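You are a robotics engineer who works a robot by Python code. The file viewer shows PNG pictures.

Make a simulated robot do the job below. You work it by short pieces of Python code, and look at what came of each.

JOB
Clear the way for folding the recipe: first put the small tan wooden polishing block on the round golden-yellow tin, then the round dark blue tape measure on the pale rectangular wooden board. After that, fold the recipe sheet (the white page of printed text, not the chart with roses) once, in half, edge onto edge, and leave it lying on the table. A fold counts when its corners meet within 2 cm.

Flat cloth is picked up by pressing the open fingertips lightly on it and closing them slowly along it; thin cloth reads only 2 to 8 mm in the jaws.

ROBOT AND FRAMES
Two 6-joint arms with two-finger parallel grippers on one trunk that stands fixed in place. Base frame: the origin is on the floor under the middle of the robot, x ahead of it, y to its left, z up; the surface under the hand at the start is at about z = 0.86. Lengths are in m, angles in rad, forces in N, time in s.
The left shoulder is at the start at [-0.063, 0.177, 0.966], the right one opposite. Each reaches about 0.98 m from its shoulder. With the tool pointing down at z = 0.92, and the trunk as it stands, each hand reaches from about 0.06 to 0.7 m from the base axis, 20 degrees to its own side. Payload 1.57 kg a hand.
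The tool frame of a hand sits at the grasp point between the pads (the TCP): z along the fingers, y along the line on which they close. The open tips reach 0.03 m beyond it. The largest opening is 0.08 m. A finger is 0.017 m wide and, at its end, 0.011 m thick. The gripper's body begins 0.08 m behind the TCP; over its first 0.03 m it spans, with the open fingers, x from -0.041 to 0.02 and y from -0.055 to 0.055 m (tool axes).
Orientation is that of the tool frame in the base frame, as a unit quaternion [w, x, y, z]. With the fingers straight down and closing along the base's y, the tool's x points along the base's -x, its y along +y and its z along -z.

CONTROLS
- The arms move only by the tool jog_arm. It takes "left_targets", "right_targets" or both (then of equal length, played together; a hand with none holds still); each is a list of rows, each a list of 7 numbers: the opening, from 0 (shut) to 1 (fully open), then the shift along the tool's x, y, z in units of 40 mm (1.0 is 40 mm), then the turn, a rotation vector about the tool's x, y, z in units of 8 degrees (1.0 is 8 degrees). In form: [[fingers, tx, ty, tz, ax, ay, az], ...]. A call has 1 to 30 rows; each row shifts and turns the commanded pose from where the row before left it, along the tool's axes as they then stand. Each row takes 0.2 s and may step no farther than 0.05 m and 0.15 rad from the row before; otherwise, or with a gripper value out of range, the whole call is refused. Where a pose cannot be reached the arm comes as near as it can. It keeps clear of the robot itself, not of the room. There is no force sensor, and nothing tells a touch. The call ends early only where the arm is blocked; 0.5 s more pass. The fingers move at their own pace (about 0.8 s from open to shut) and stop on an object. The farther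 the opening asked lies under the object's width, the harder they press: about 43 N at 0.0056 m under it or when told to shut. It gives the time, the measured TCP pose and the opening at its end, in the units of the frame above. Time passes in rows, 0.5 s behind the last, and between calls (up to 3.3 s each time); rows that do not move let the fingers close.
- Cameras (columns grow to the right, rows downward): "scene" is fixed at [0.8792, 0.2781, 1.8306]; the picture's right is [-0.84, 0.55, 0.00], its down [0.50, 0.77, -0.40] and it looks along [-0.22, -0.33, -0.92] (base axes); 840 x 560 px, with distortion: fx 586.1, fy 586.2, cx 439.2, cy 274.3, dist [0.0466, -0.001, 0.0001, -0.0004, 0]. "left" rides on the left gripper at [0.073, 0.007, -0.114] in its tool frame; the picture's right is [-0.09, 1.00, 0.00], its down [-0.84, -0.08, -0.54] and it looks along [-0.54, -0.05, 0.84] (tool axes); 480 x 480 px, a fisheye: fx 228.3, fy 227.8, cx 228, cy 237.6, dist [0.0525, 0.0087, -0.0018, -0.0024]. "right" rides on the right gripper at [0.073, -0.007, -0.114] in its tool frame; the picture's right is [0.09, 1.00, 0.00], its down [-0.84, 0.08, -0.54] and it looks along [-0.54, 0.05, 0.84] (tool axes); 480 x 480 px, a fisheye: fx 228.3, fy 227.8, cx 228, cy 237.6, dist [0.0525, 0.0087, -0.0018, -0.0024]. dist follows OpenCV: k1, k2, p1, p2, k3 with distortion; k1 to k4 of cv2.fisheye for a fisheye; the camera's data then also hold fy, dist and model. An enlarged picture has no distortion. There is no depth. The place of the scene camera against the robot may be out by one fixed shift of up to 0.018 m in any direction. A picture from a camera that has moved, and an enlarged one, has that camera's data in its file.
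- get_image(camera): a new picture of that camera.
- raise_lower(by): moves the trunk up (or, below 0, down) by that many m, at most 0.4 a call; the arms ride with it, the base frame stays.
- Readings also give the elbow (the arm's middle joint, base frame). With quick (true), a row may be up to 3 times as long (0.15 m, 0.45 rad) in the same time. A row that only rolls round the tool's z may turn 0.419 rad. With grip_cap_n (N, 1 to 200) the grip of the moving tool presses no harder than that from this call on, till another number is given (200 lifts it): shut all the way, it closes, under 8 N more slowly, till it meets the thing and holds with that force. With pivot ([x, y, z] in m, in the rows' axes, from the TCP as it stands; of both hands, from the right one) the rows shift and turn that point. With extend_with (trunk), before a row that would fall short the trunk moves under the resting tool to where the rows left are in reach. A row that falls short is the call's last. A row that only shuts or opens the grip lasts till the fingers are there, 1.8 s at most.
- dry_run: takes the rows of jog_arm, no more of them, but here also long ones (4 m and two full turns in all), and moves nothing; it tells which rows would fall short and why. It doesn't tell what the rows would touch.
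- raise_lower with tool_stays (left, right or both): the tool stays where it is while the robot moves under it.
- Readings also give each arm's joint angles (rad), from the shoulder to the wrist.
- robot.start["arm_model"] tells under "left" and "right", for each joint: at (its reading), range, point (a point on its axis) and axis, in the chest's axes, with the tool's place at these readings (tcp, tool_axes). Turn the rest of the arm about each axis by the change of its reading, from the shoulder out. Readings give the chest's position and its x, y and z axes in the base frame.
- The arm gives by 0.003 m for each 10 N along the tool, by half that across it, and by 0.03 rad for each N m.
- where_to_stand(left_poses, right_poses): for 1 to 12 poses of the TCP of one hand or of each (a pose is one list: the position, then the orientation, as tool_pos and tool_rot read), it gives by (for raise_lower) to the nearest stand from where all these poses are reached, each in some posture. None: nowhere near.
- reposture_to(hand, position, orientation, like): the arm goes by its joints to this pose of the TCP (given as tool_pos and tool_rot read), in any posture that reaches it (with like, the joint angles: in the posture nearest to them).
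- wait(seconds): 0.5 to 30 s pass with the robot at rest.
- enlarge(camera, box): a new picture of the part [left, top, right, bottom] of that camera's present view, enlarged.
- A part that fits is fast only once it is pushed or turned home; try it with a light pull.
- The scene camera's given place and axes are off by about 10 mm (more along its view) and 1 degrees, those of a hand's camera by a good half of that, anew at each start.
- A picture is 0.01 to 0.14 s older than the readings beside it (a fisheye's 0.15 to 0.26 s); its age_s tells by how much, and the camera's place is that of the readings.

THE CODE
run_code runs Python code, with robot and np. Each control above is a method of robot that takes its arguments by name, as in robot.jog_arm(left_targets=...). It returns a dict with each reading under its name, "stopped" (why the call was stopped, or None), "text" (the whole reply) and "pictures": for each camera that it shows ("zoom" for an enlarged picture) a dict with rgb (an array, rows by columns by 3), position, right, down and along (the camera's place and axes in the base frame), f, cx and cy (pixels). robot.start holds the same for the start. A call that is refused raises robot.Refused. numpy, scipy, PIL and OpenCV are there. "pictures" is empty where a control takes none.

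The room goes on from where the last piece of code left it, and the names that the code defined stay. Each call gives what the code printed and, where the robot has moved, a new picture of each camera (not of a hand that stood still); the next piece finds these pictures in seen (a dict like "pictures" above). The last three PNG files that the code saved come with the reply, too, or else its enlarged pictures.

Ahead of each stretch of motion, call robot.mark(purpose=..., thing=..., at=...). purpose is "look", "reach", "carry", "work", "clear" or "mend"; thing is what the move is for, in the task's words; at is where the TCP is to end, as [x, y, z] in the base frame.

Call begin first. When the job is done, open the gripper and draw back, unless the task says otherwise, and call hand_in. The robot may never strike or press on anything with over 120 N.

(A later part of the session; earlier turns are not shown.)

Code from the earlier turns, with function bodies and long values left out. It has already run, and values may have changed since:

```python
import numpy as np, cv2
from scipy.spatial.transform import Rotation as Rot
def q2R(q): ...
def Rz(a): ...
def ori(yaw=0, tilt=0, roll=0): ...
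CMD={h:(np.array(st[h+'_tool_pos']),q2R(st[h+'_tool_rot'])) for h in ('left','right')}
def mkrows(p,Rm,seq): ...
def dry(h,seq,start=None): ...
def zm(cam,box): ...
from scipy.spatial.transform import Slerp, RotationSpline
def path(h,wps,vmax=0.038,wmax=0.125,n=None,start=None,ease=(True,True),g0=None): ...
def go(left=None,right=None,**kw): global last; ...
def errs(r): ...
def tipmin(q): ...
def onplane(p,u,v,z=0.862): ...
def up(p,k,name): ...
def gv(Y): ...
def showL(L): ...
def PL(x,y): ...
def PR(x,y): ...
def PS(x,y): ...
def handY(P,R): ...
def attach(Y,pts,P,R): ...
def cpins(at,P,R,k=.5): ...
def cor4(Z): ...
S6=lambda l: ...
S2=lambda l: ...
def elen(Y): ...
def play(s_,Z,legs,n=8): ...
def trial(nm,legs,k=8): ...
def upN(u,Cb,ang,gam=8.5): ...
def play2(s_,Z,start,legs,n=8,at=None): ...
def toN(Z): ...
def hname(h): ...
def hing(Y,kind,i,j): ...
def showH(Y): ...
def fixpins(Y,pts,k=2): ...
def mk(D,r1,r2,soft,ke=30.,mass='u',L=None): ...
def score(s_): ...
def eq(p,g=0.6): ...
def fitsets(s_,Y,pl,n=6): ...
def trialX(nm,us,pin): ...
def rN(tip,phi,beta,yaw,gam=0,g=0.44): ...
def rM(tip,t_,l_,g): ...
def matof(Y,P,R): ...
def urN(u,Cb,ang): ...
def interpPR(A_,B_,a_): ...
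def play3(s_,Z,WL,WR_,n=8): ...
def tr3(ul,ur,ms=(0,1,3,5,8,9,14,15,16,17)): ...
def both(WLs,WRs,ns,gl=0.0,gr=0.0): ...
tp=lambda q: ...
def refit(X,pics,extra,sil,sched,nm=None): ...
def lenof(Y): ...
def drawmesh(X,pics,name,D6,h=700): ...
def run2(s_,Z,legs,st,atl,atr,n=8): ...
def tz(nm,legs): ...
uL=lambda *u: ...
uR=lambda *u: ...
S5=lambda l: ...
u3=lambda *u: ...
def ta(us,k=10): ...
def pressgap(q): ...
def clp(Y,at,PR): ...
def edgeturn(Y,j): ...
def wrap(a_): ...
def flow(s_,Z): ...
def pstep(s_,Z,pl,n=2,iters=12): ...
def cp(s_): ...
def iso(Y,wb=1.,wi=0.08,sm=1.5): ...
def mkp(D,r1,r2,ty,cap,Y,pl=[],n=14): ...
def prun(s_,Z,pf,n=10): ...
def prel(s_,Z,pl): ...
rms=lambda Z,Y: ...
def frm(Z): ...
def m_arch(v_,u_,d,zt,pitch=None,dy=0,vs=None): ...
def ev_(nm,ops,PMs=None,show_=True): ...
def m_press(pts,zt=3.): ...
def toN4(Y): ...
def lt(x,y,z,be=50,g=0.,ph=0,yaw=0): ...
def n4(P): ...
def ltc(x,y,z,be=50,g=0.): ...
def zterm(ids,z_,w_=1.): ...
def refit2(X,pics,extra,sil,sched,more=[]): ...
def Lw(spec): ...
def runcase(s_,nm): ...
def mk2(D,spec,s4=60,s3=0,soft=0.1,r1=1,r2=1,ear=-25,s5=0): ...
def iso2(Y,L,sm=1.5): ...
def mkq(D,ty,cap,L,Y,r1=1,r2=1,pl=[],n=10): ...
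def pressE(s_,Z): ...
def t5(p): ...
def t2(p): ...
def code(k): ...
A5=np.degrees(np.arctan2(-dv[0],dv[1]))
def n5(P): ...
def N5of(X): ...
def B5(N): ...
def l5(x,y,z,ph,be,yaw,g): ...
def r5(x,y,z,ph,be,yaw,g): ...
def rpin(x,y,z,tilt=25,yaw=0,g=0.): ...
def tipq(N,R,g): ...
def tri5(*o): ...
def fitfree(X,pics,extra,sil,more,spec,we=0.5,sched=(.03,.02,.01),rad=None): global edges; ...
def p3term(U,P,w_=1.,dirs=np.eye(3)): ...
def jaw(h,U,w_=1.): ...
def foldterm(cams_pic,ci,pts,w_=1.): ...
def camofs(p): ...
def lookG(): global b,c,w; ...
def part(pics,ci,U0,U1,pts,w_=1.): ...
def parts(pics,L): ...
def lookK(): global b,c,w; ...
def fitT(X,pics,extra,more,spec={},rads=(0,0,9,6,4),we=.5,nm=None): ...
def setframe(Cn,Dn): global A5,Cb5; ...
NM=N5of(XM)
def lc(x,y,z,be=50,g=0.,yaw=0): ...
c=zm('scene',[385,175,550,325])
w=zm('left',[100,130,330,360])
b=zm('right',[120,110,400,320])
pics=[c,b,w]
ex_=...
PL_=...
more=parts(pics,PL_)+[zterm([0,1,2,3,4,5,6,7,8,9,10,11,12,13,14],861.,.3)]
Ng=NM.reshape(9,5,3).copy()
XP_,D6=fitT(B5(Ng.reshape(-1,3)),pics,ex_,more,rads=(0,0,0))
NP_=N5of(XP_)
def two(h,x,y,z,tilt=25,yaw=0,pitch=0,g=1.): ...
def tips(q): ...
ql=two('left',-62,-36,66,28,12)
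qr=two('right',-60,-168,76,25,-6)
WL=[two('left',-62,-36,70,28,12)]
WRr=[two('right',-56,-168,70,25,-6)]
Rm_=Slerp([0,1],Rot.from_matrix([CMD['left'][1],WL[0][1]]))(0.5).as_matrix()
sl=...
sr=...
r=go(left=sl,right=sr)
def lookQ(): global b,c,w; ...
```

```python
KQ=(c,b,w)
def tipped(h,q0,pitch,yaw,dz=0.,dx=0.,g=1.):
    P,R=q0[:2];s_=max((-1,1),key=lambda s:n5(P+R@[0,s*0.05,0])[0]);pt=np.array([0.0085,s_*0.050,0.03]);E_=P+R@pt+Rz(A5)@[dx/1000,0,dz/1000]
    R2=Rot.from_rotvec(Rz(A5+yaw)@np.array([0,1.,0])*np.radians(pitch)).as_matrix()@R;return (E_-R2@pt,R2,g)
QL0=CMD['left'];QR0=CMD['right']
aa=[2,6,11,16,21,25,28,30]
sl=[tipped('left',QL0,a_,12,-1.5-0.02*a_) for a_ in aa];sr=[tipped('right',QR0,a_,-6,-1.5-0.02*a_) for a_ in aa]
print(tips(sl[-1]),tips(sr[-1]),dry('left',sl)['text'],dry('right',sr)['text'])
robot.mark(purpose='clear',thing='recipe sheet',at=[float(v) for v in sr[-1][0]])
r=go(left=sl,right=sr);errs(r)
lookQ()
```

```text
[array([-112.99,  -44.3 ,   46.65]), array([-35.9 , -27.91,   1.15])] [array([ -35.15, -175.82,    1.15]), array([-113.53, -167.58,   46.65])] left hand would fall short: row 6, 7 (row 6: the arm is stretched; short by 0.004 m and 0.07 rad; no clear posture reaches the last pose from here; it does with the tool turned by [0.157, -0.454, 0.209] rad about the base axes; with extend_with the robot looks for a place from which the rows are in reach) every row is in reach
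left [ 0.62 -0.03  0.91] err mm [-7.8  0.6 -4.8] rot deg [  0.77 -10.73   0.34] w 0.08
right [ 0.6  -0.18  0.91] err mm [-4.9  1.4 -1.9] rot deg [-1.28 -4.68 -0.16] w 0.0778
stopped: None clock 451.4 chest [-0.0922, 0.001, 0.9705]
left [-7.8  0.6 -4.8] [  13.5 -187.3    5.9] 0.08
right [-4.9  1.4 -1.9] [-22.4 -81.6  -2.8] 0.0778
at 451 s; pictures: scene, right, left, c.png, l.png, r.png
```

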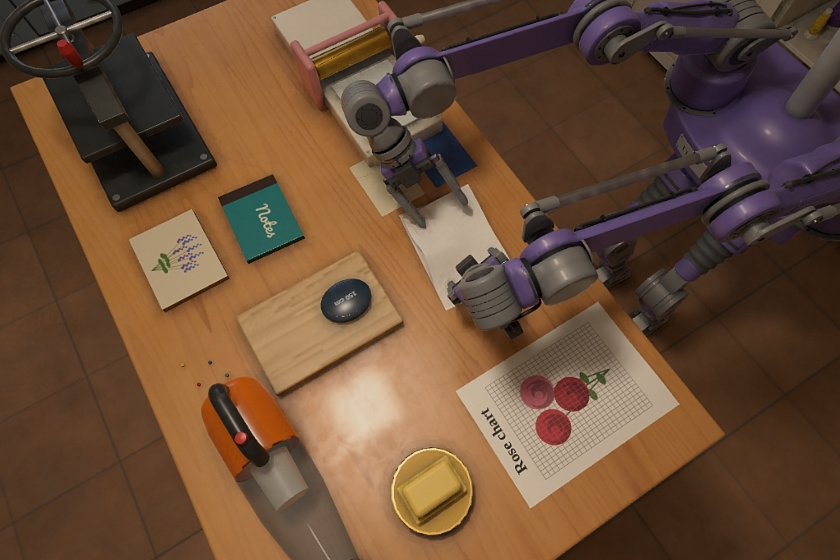

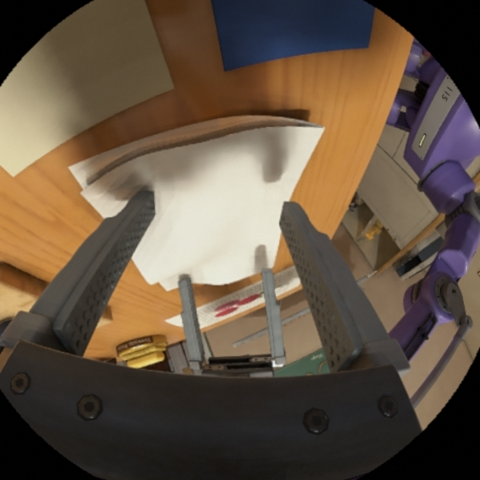

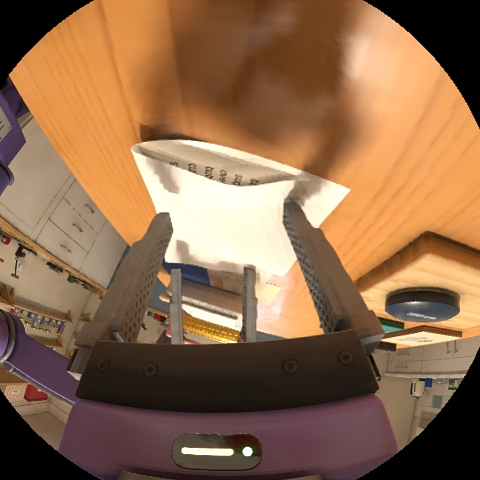

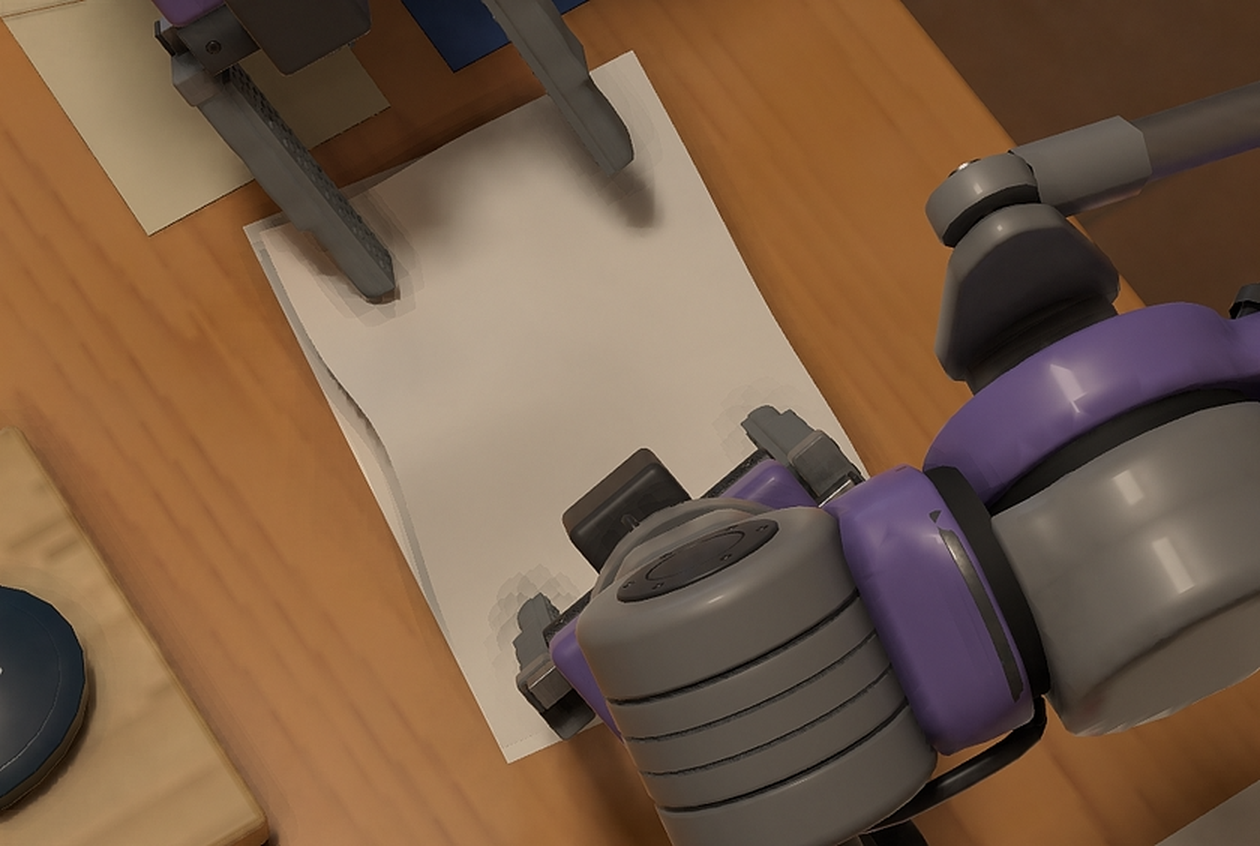

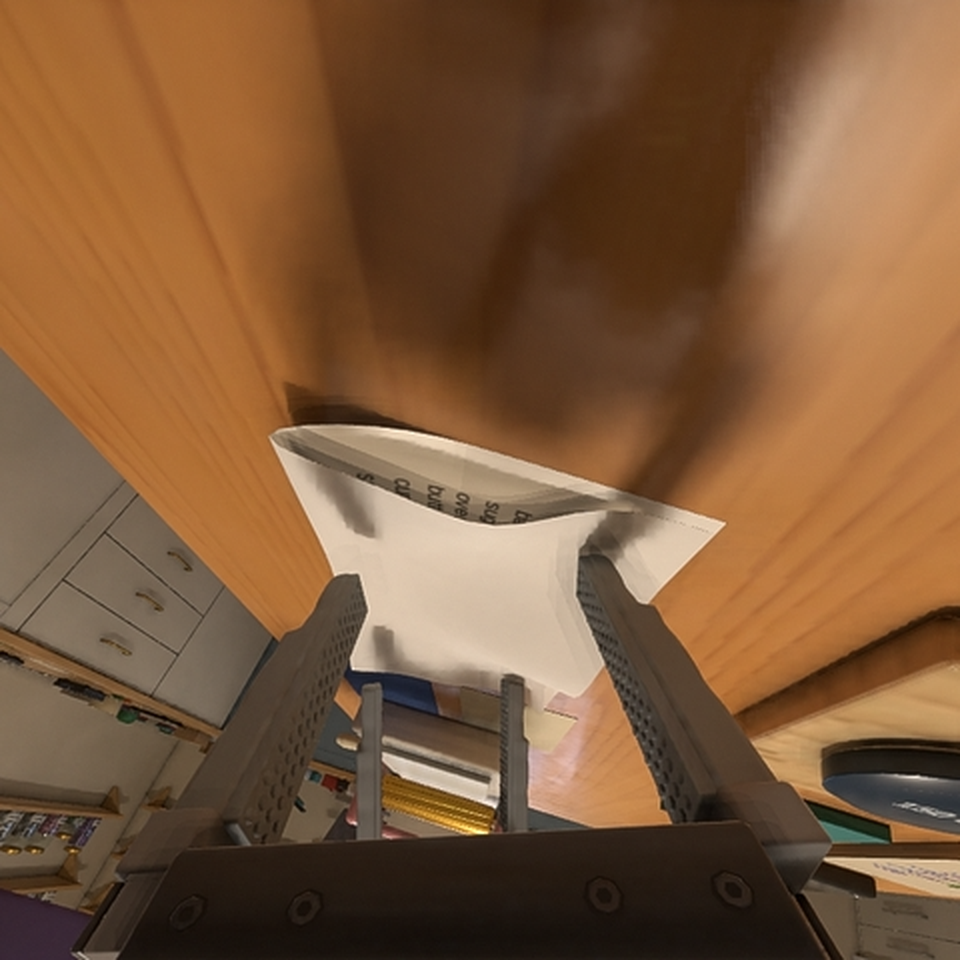

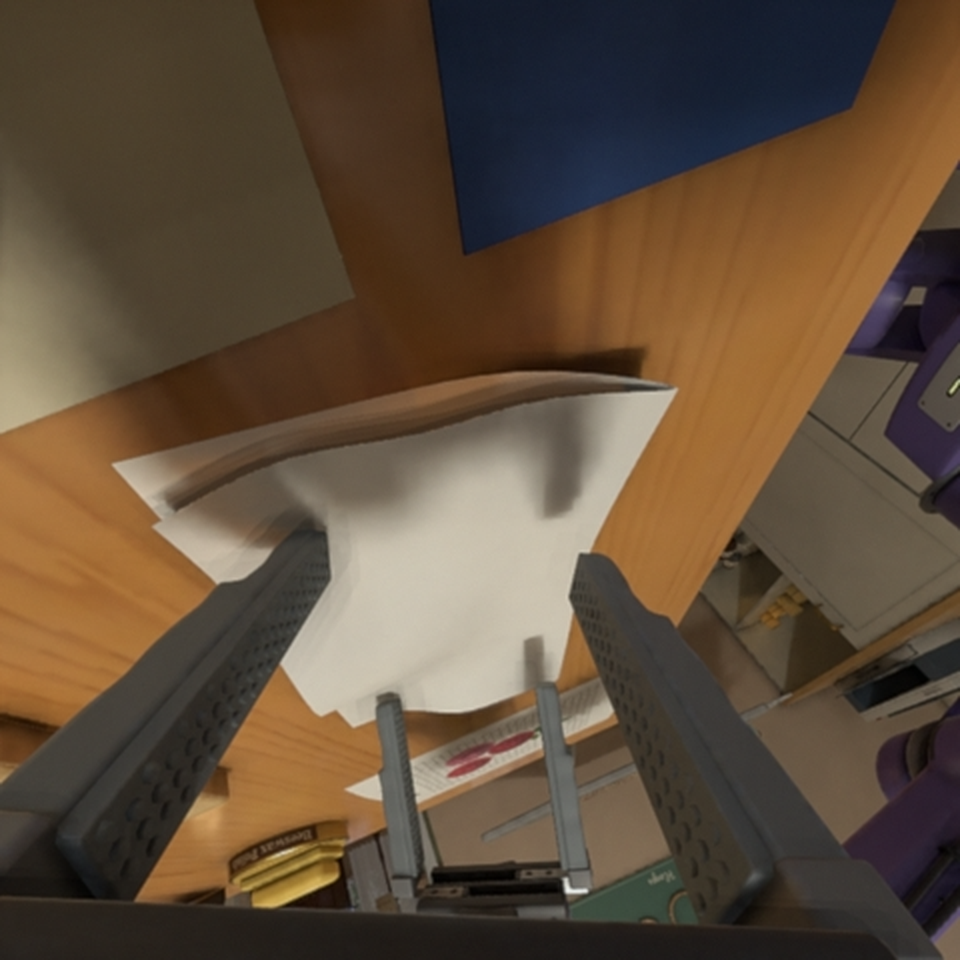

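```python
print(r['text'][:1500]);KR=(c,b,w)
for h,q0,yw in (('left',QL0,12),('right',QR0,-6)):
    P=np.array(r[h+'_tool_pos']);R=q2R(r[h+'_tool_rot']);print(h,tips((P,R,1.)))
    for a_ in (16,19,21,25):
        q=tipped(h,q0,a_,yw,-1.5-0.02*a_);print(a_,((P-q[0])*1000).round(1),np.degrees(Rot.from_matrix(R@q[1].T).as_rotvec()).round(1))
```

```text
clock: 451.4
left_tool_pos: [0.6173, -0.0329, 0.9065]
left_tool_rot: [0.064, 0.622, 0.728, -0.281]
left_width: 0.08
left_joint angles: [-0.145, 1.157, 0.0, 1.243, 0.525, 1.618, -1.3]
left_elbow: [0.2666, 0.1295, 1.0519]
left hand out of reach, approached as far as the arm can: row 6 (row 6: the arm is stretched; short by 0.004 m and 0.07 rad)
right_tool_pos: [0.5999, -0.1825, 0.9097]
right_tool_rot: [0.036, -0.547, 0.782, 0.297]
right_width: 0.0778
right_joint angles: [0.166, 1.019, 0.0, 1.384, 0.508, 1.789, -1.375]
right_elbow: [0.249, -0.2256, 1.0963]
left joints allow a turn about the tool's z of: [1.571, -4.189]
right joints allow a turn about the tool's z of: [4.363, -1.571]
trunk travel left (down, up): [-0.25, 0.078]
chest position: [-0.0922, 0.001, 0.9705]
chest axes: [[0.9871, 0.0, -0.16], [0.0, 1.0, 0.0], [0.16, 0.0, 0.9871]]
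left [array([-119.06,  -44.77,   31.71]), array([-35.14, -26.39,   1.73])]
16 [3.8 1.4 3.2] [-0.2  3.2  0.3]
19 [1.5 1.2 1.3] [0.  0.2 0.3]
21 [-0.1  1.1  0. ] [ 0.2 -1.8  0.3]
25 [-3.4  0.9 -2.3] [ 0.4 -5.7  0.3]
right [array([ -36.09, -175.72,    1.49]), array([-117.98, -166.81,   40.17])]
16 [ 6.5 -1.5  6.1] [ 2.2  8.9 -0.2]
19 [ 4.2 -0.9  4.2] [ 1.4  6.  -0.2]
21 [ 2.6 -0.5  3. ] [ 0.9  4.  -0.2]
25 [-0.6  0.3  0.7] [-0.   0.2 -0.2]
at 451 s; pictures: none, as the robot has not moved
```

```python
print(robot.dry_run(left_targets=[[1,0,0,0,0,0,0]])['text'])
q=tipped('right',QR0,25,-6,-2.0);CMD['right']=(q[0],q[1])
q19=tipped('left',QL0,19.2,12,-1.9);CMD['left']=(np.array(r['left_tool_pos']),q2R(r['left_tool_rot']))
for da in (2,4,6):
    q=tipped('left',QL0,19.2+da,12,-1.9);print(da,robot.dry_run(left_targets=mkrows(q19[0],q19[1],[q]))['text'][:150])
w=zm('left',[120,120,370,300]);b=zm('right',[50,90,340,320]);up(w,2,'l.png');up(b,2,'r.png')
```

```text
every row is in reach
2 every row is in reach
4 left hand would fall short: row 1 (row 1: the arm is stretched; short by 0.004 m and 0.07 rad; the last pose is in reach with the trunk moved by 0.05 
6 left hand would fall short: row 1 (row 1: the arm is stretched; short by 0.006 m and 0.105 rad; the last pose is in reach with the trunk moved by 0.05
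at 451 s; pictures: scene, l.png, r.png
```

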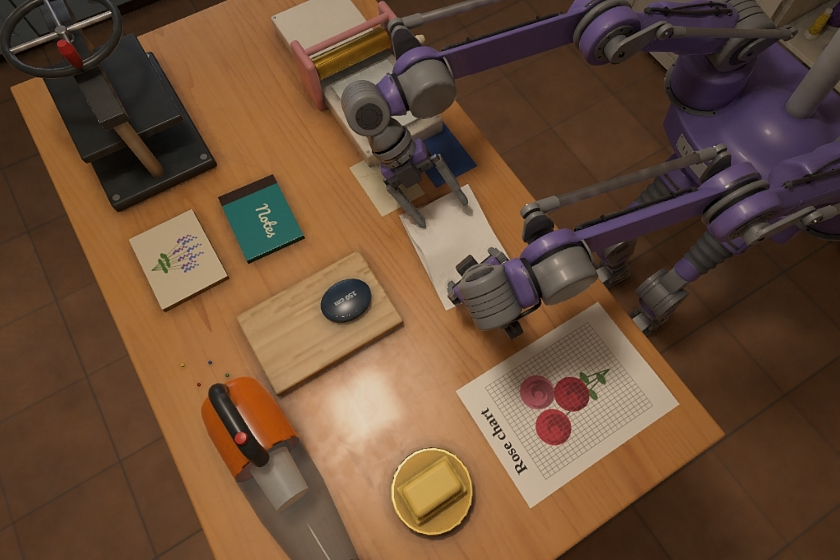

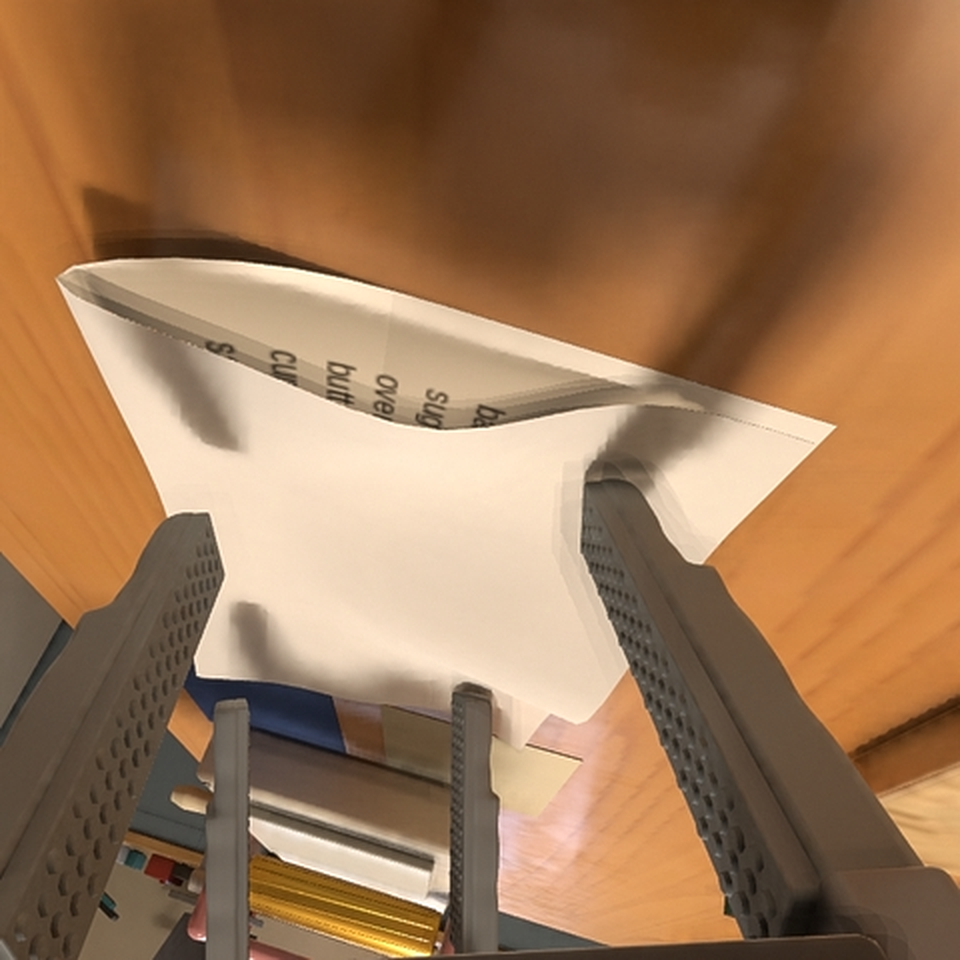

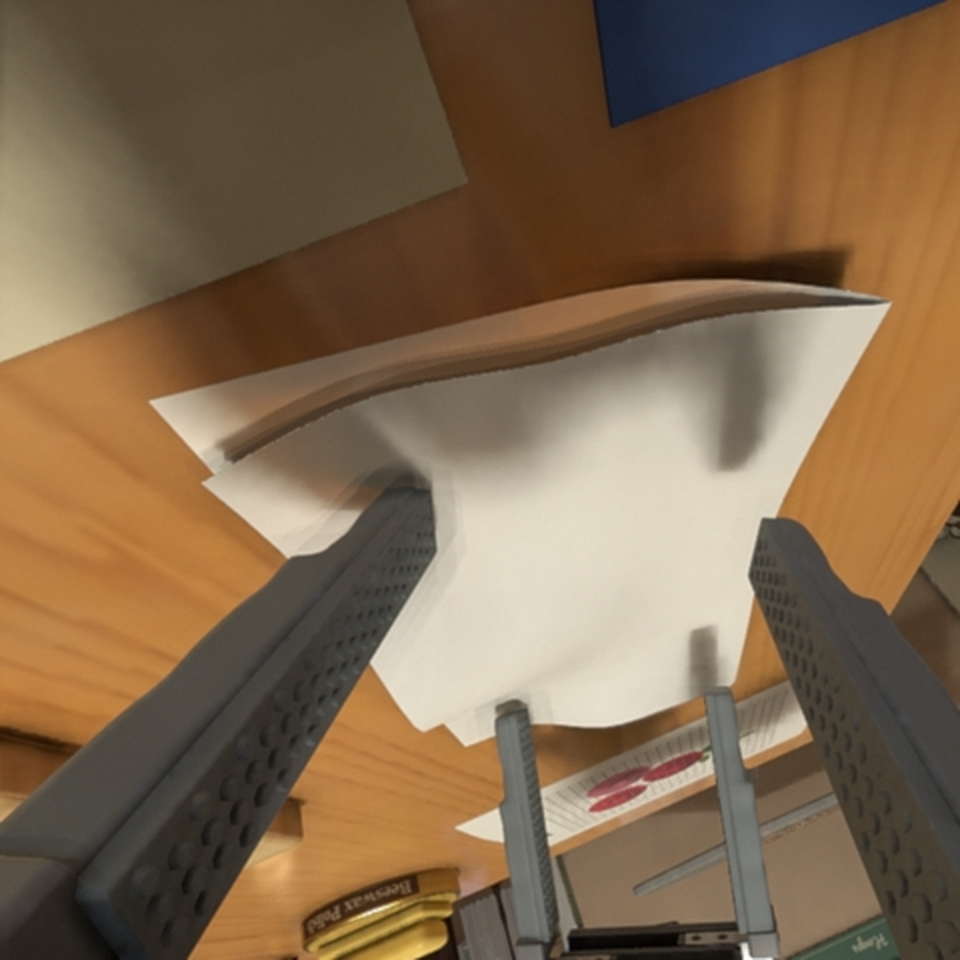

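```python
zz=[-0.5,1,2.5,4,5.5,7,8.5,10]
sl=[tipped('left',QL0,19-0.4*k,12,z_) for k,z_ in enumerate(zz)];sr=[tipped('right',QR0,25-0.4*k,-6,z_) for k,z_ in enumerate(zz)]
dl=dry('left',sl)['text'];print(tips(sl[-1]),tips(sr[-1]),dl)
if 'short' not in dl:
    robot.mark(purpose='clear',thing='recipe sheet',at=[float(v) for v in sr[-1][0]])
    r=go(left=sl,right=sr);errs(r)
    c=zm('scene',[385,175,550,325]);w=zm('left',[120,110,370,300]);b=zm('right',[50,90,340,320]);up(c,1.5,'c.png');up(w,2,'l.png');up(b,2,'r.png')
```

```text
[array([-121.8 ,  -46.17,   37.64]), array([-36.32, -28.  ,  12.26])] [array([ -35.42, -175.79,   12.7 ]), array([-119.21, -166.98,   47.08])] every row is in reach
left [ 0.61 -0.03  0.91] err mm [-0.9 -0.3 -0.9] rot deg [-0.04  0.21 -0.15] w 0.0801
right [ 0.6  -0.18  0.92] err mm [ 1.2  1.1 -1.7] rot deg [0.24 0.32 0.04] w 0.0779
stopped: None clock 453.4 chest [-0.0919, 0.001, 0.9705]
left [-0.9 -0.3 -0.9] [-0.6  3.7 -2.5] 0.0801
right [ 1.2  1.1 -1.7] [4.1 5.6 0.7] 0.0779
at 453 s; pictures: scene, right, left, c.png, l.png, r.png
```

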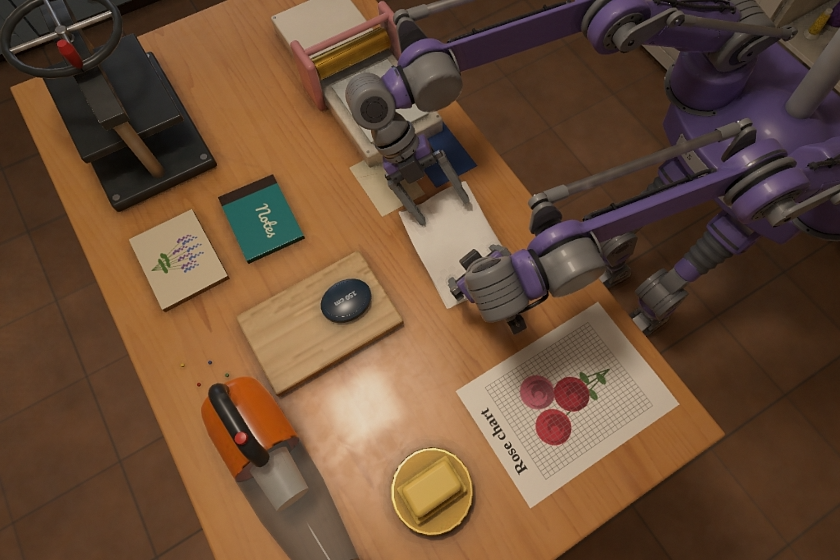

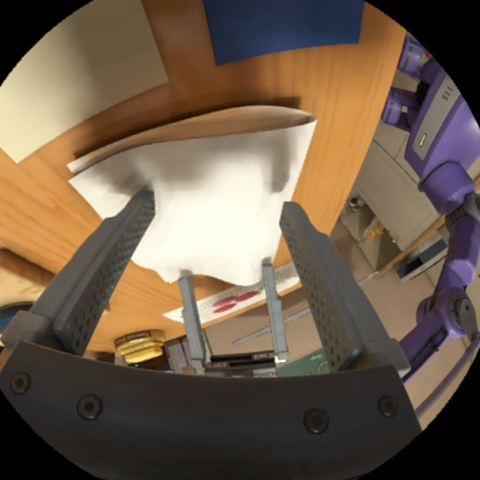

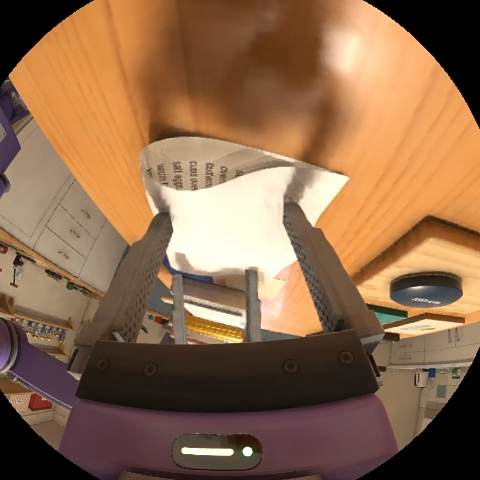

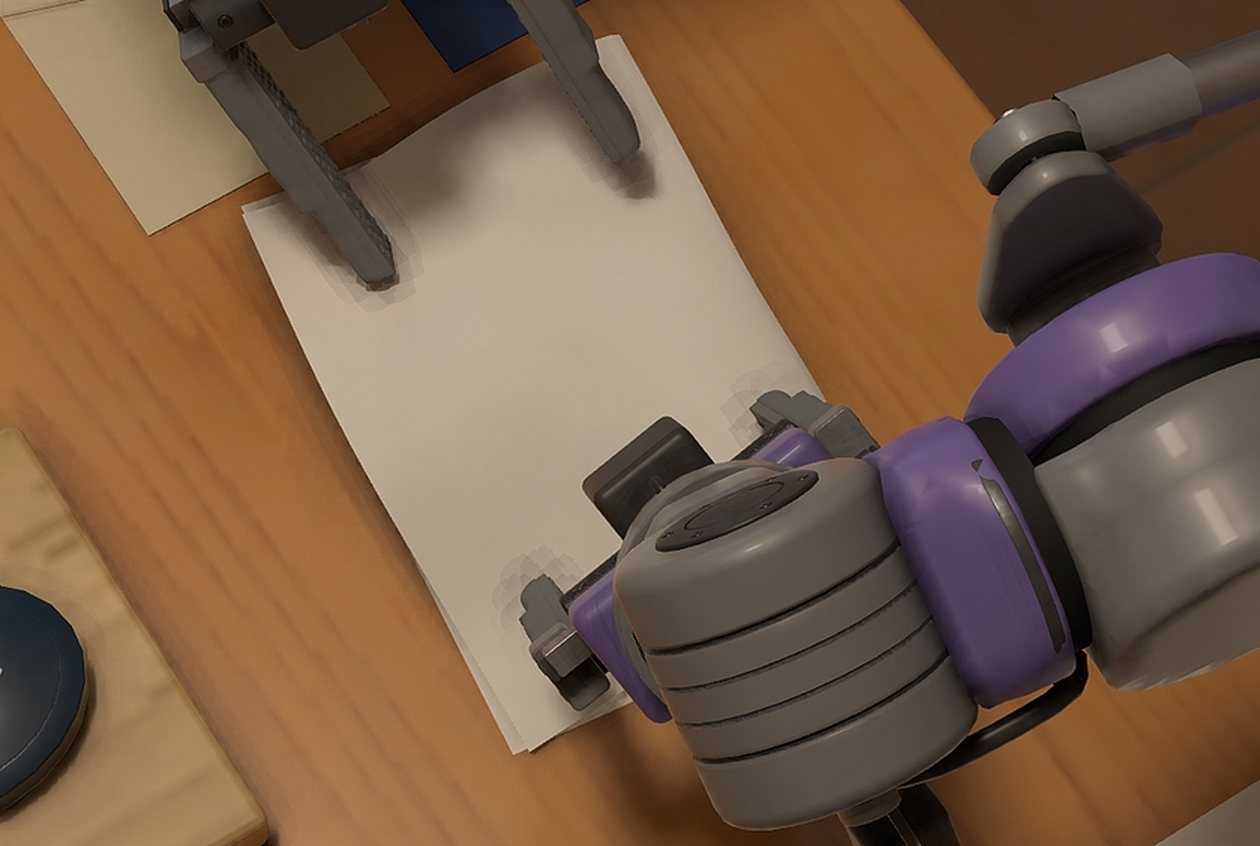

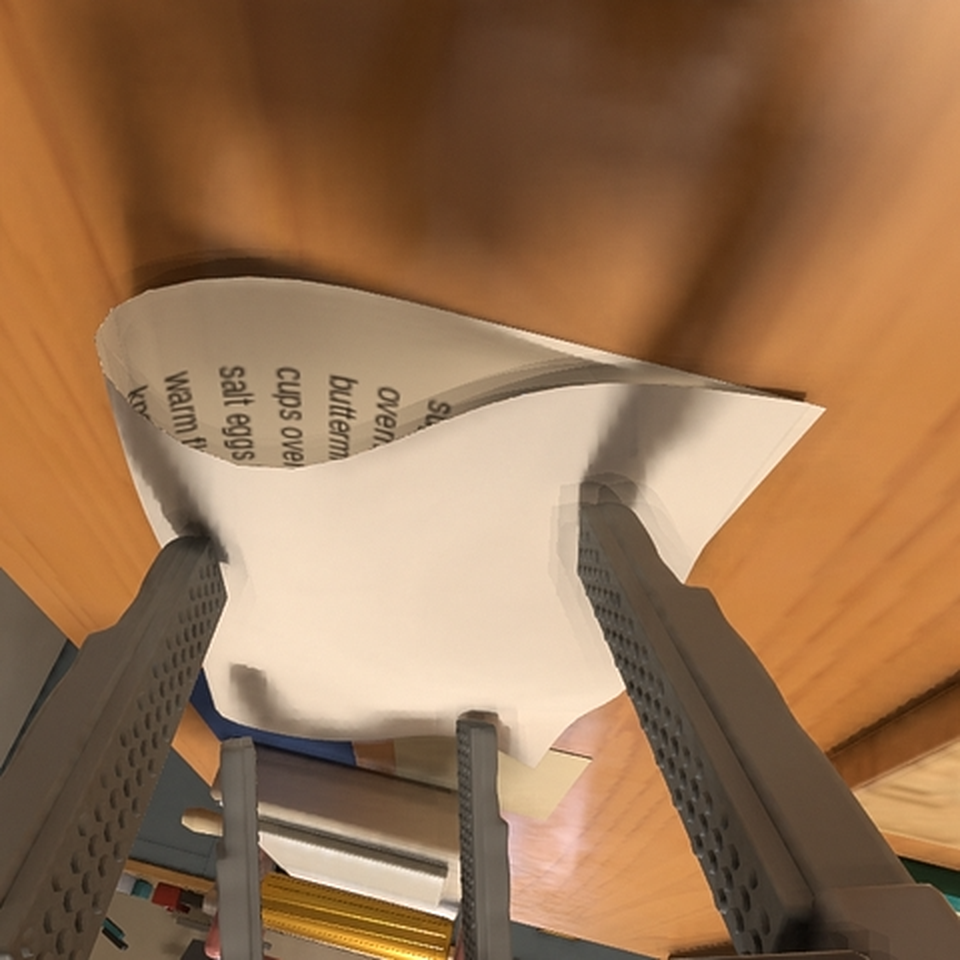

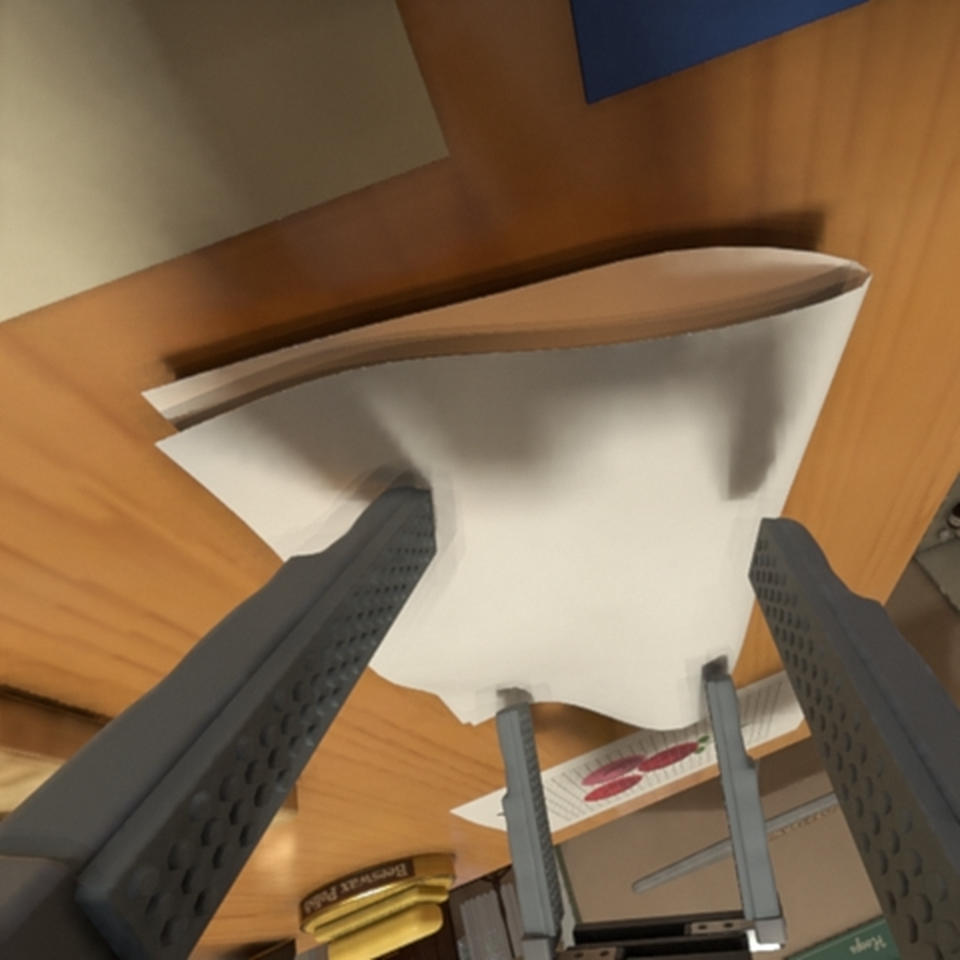

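```python
KS=(c,b,w)
zz=[12,14.5,17,20,23,26.5,30,34,39,44,49,53,55]
pl_=np.interp(zz,[10,30,55],[16.2,14.5,6]);pr_=np.interp(zz,[10,30,55],[22.2,19,8])
sl=[tipped('left',QL0,p_,12,z_) for p_,z_ in zip(pl_,zz)];sr=[tipped('right',QR0,p_,-6,z_) for p_,z_ in zip(pr_,zz)]
dl=dry('left',sl)['text'];print(tips(sl[-1]),tips(sr[-1]),dl)
if 'short' not in dl:
    robot.mark(purpose='clear',thing='recipe sheet',at=[float(v) for v in sr[-1][0]])
    r=go(left=sl,right=sr);errs(r)
    c=zm('scene',[385,175,550,325]);w=zm('left',[120,70,370,260]);b=zm('right',[70,50,340,270]);up(c,1.5,'c.png');up(w,2,'l.png');up(b,2,'r.png')
```

```text
[array([-124.99,  -46.85,   65.98]), array([-36.47, -28.03,  56.47])] [array([ -35.71, -175.76,   56.63]), array([-125.33, -166.34,   69.29])] every row is in reach
left [ 0.61 -0.04  0.95] err mm [-0.6 -1.  -0.1] rot deg [ 0.05  0.16 -0.23] w 0.0801
right [ 0.59 -0.18  0.96] err mm [ 1.5 -0.4  0.7] rot deg [0.2  0.24 0.01] w 0.0779
stopped: None clock 456.4 chest [-0.0921, 0.001, 0.9705]
left [-0.6 -1.  -0.1] [ 0.9  2.7 -4. ] 0.0801
right [ 1.5 -0.4  0.7] [3.5 4.1 0.2] 0.0779
at 456 s; pictures: scene, right, left, c.png, l.png, r.png
```

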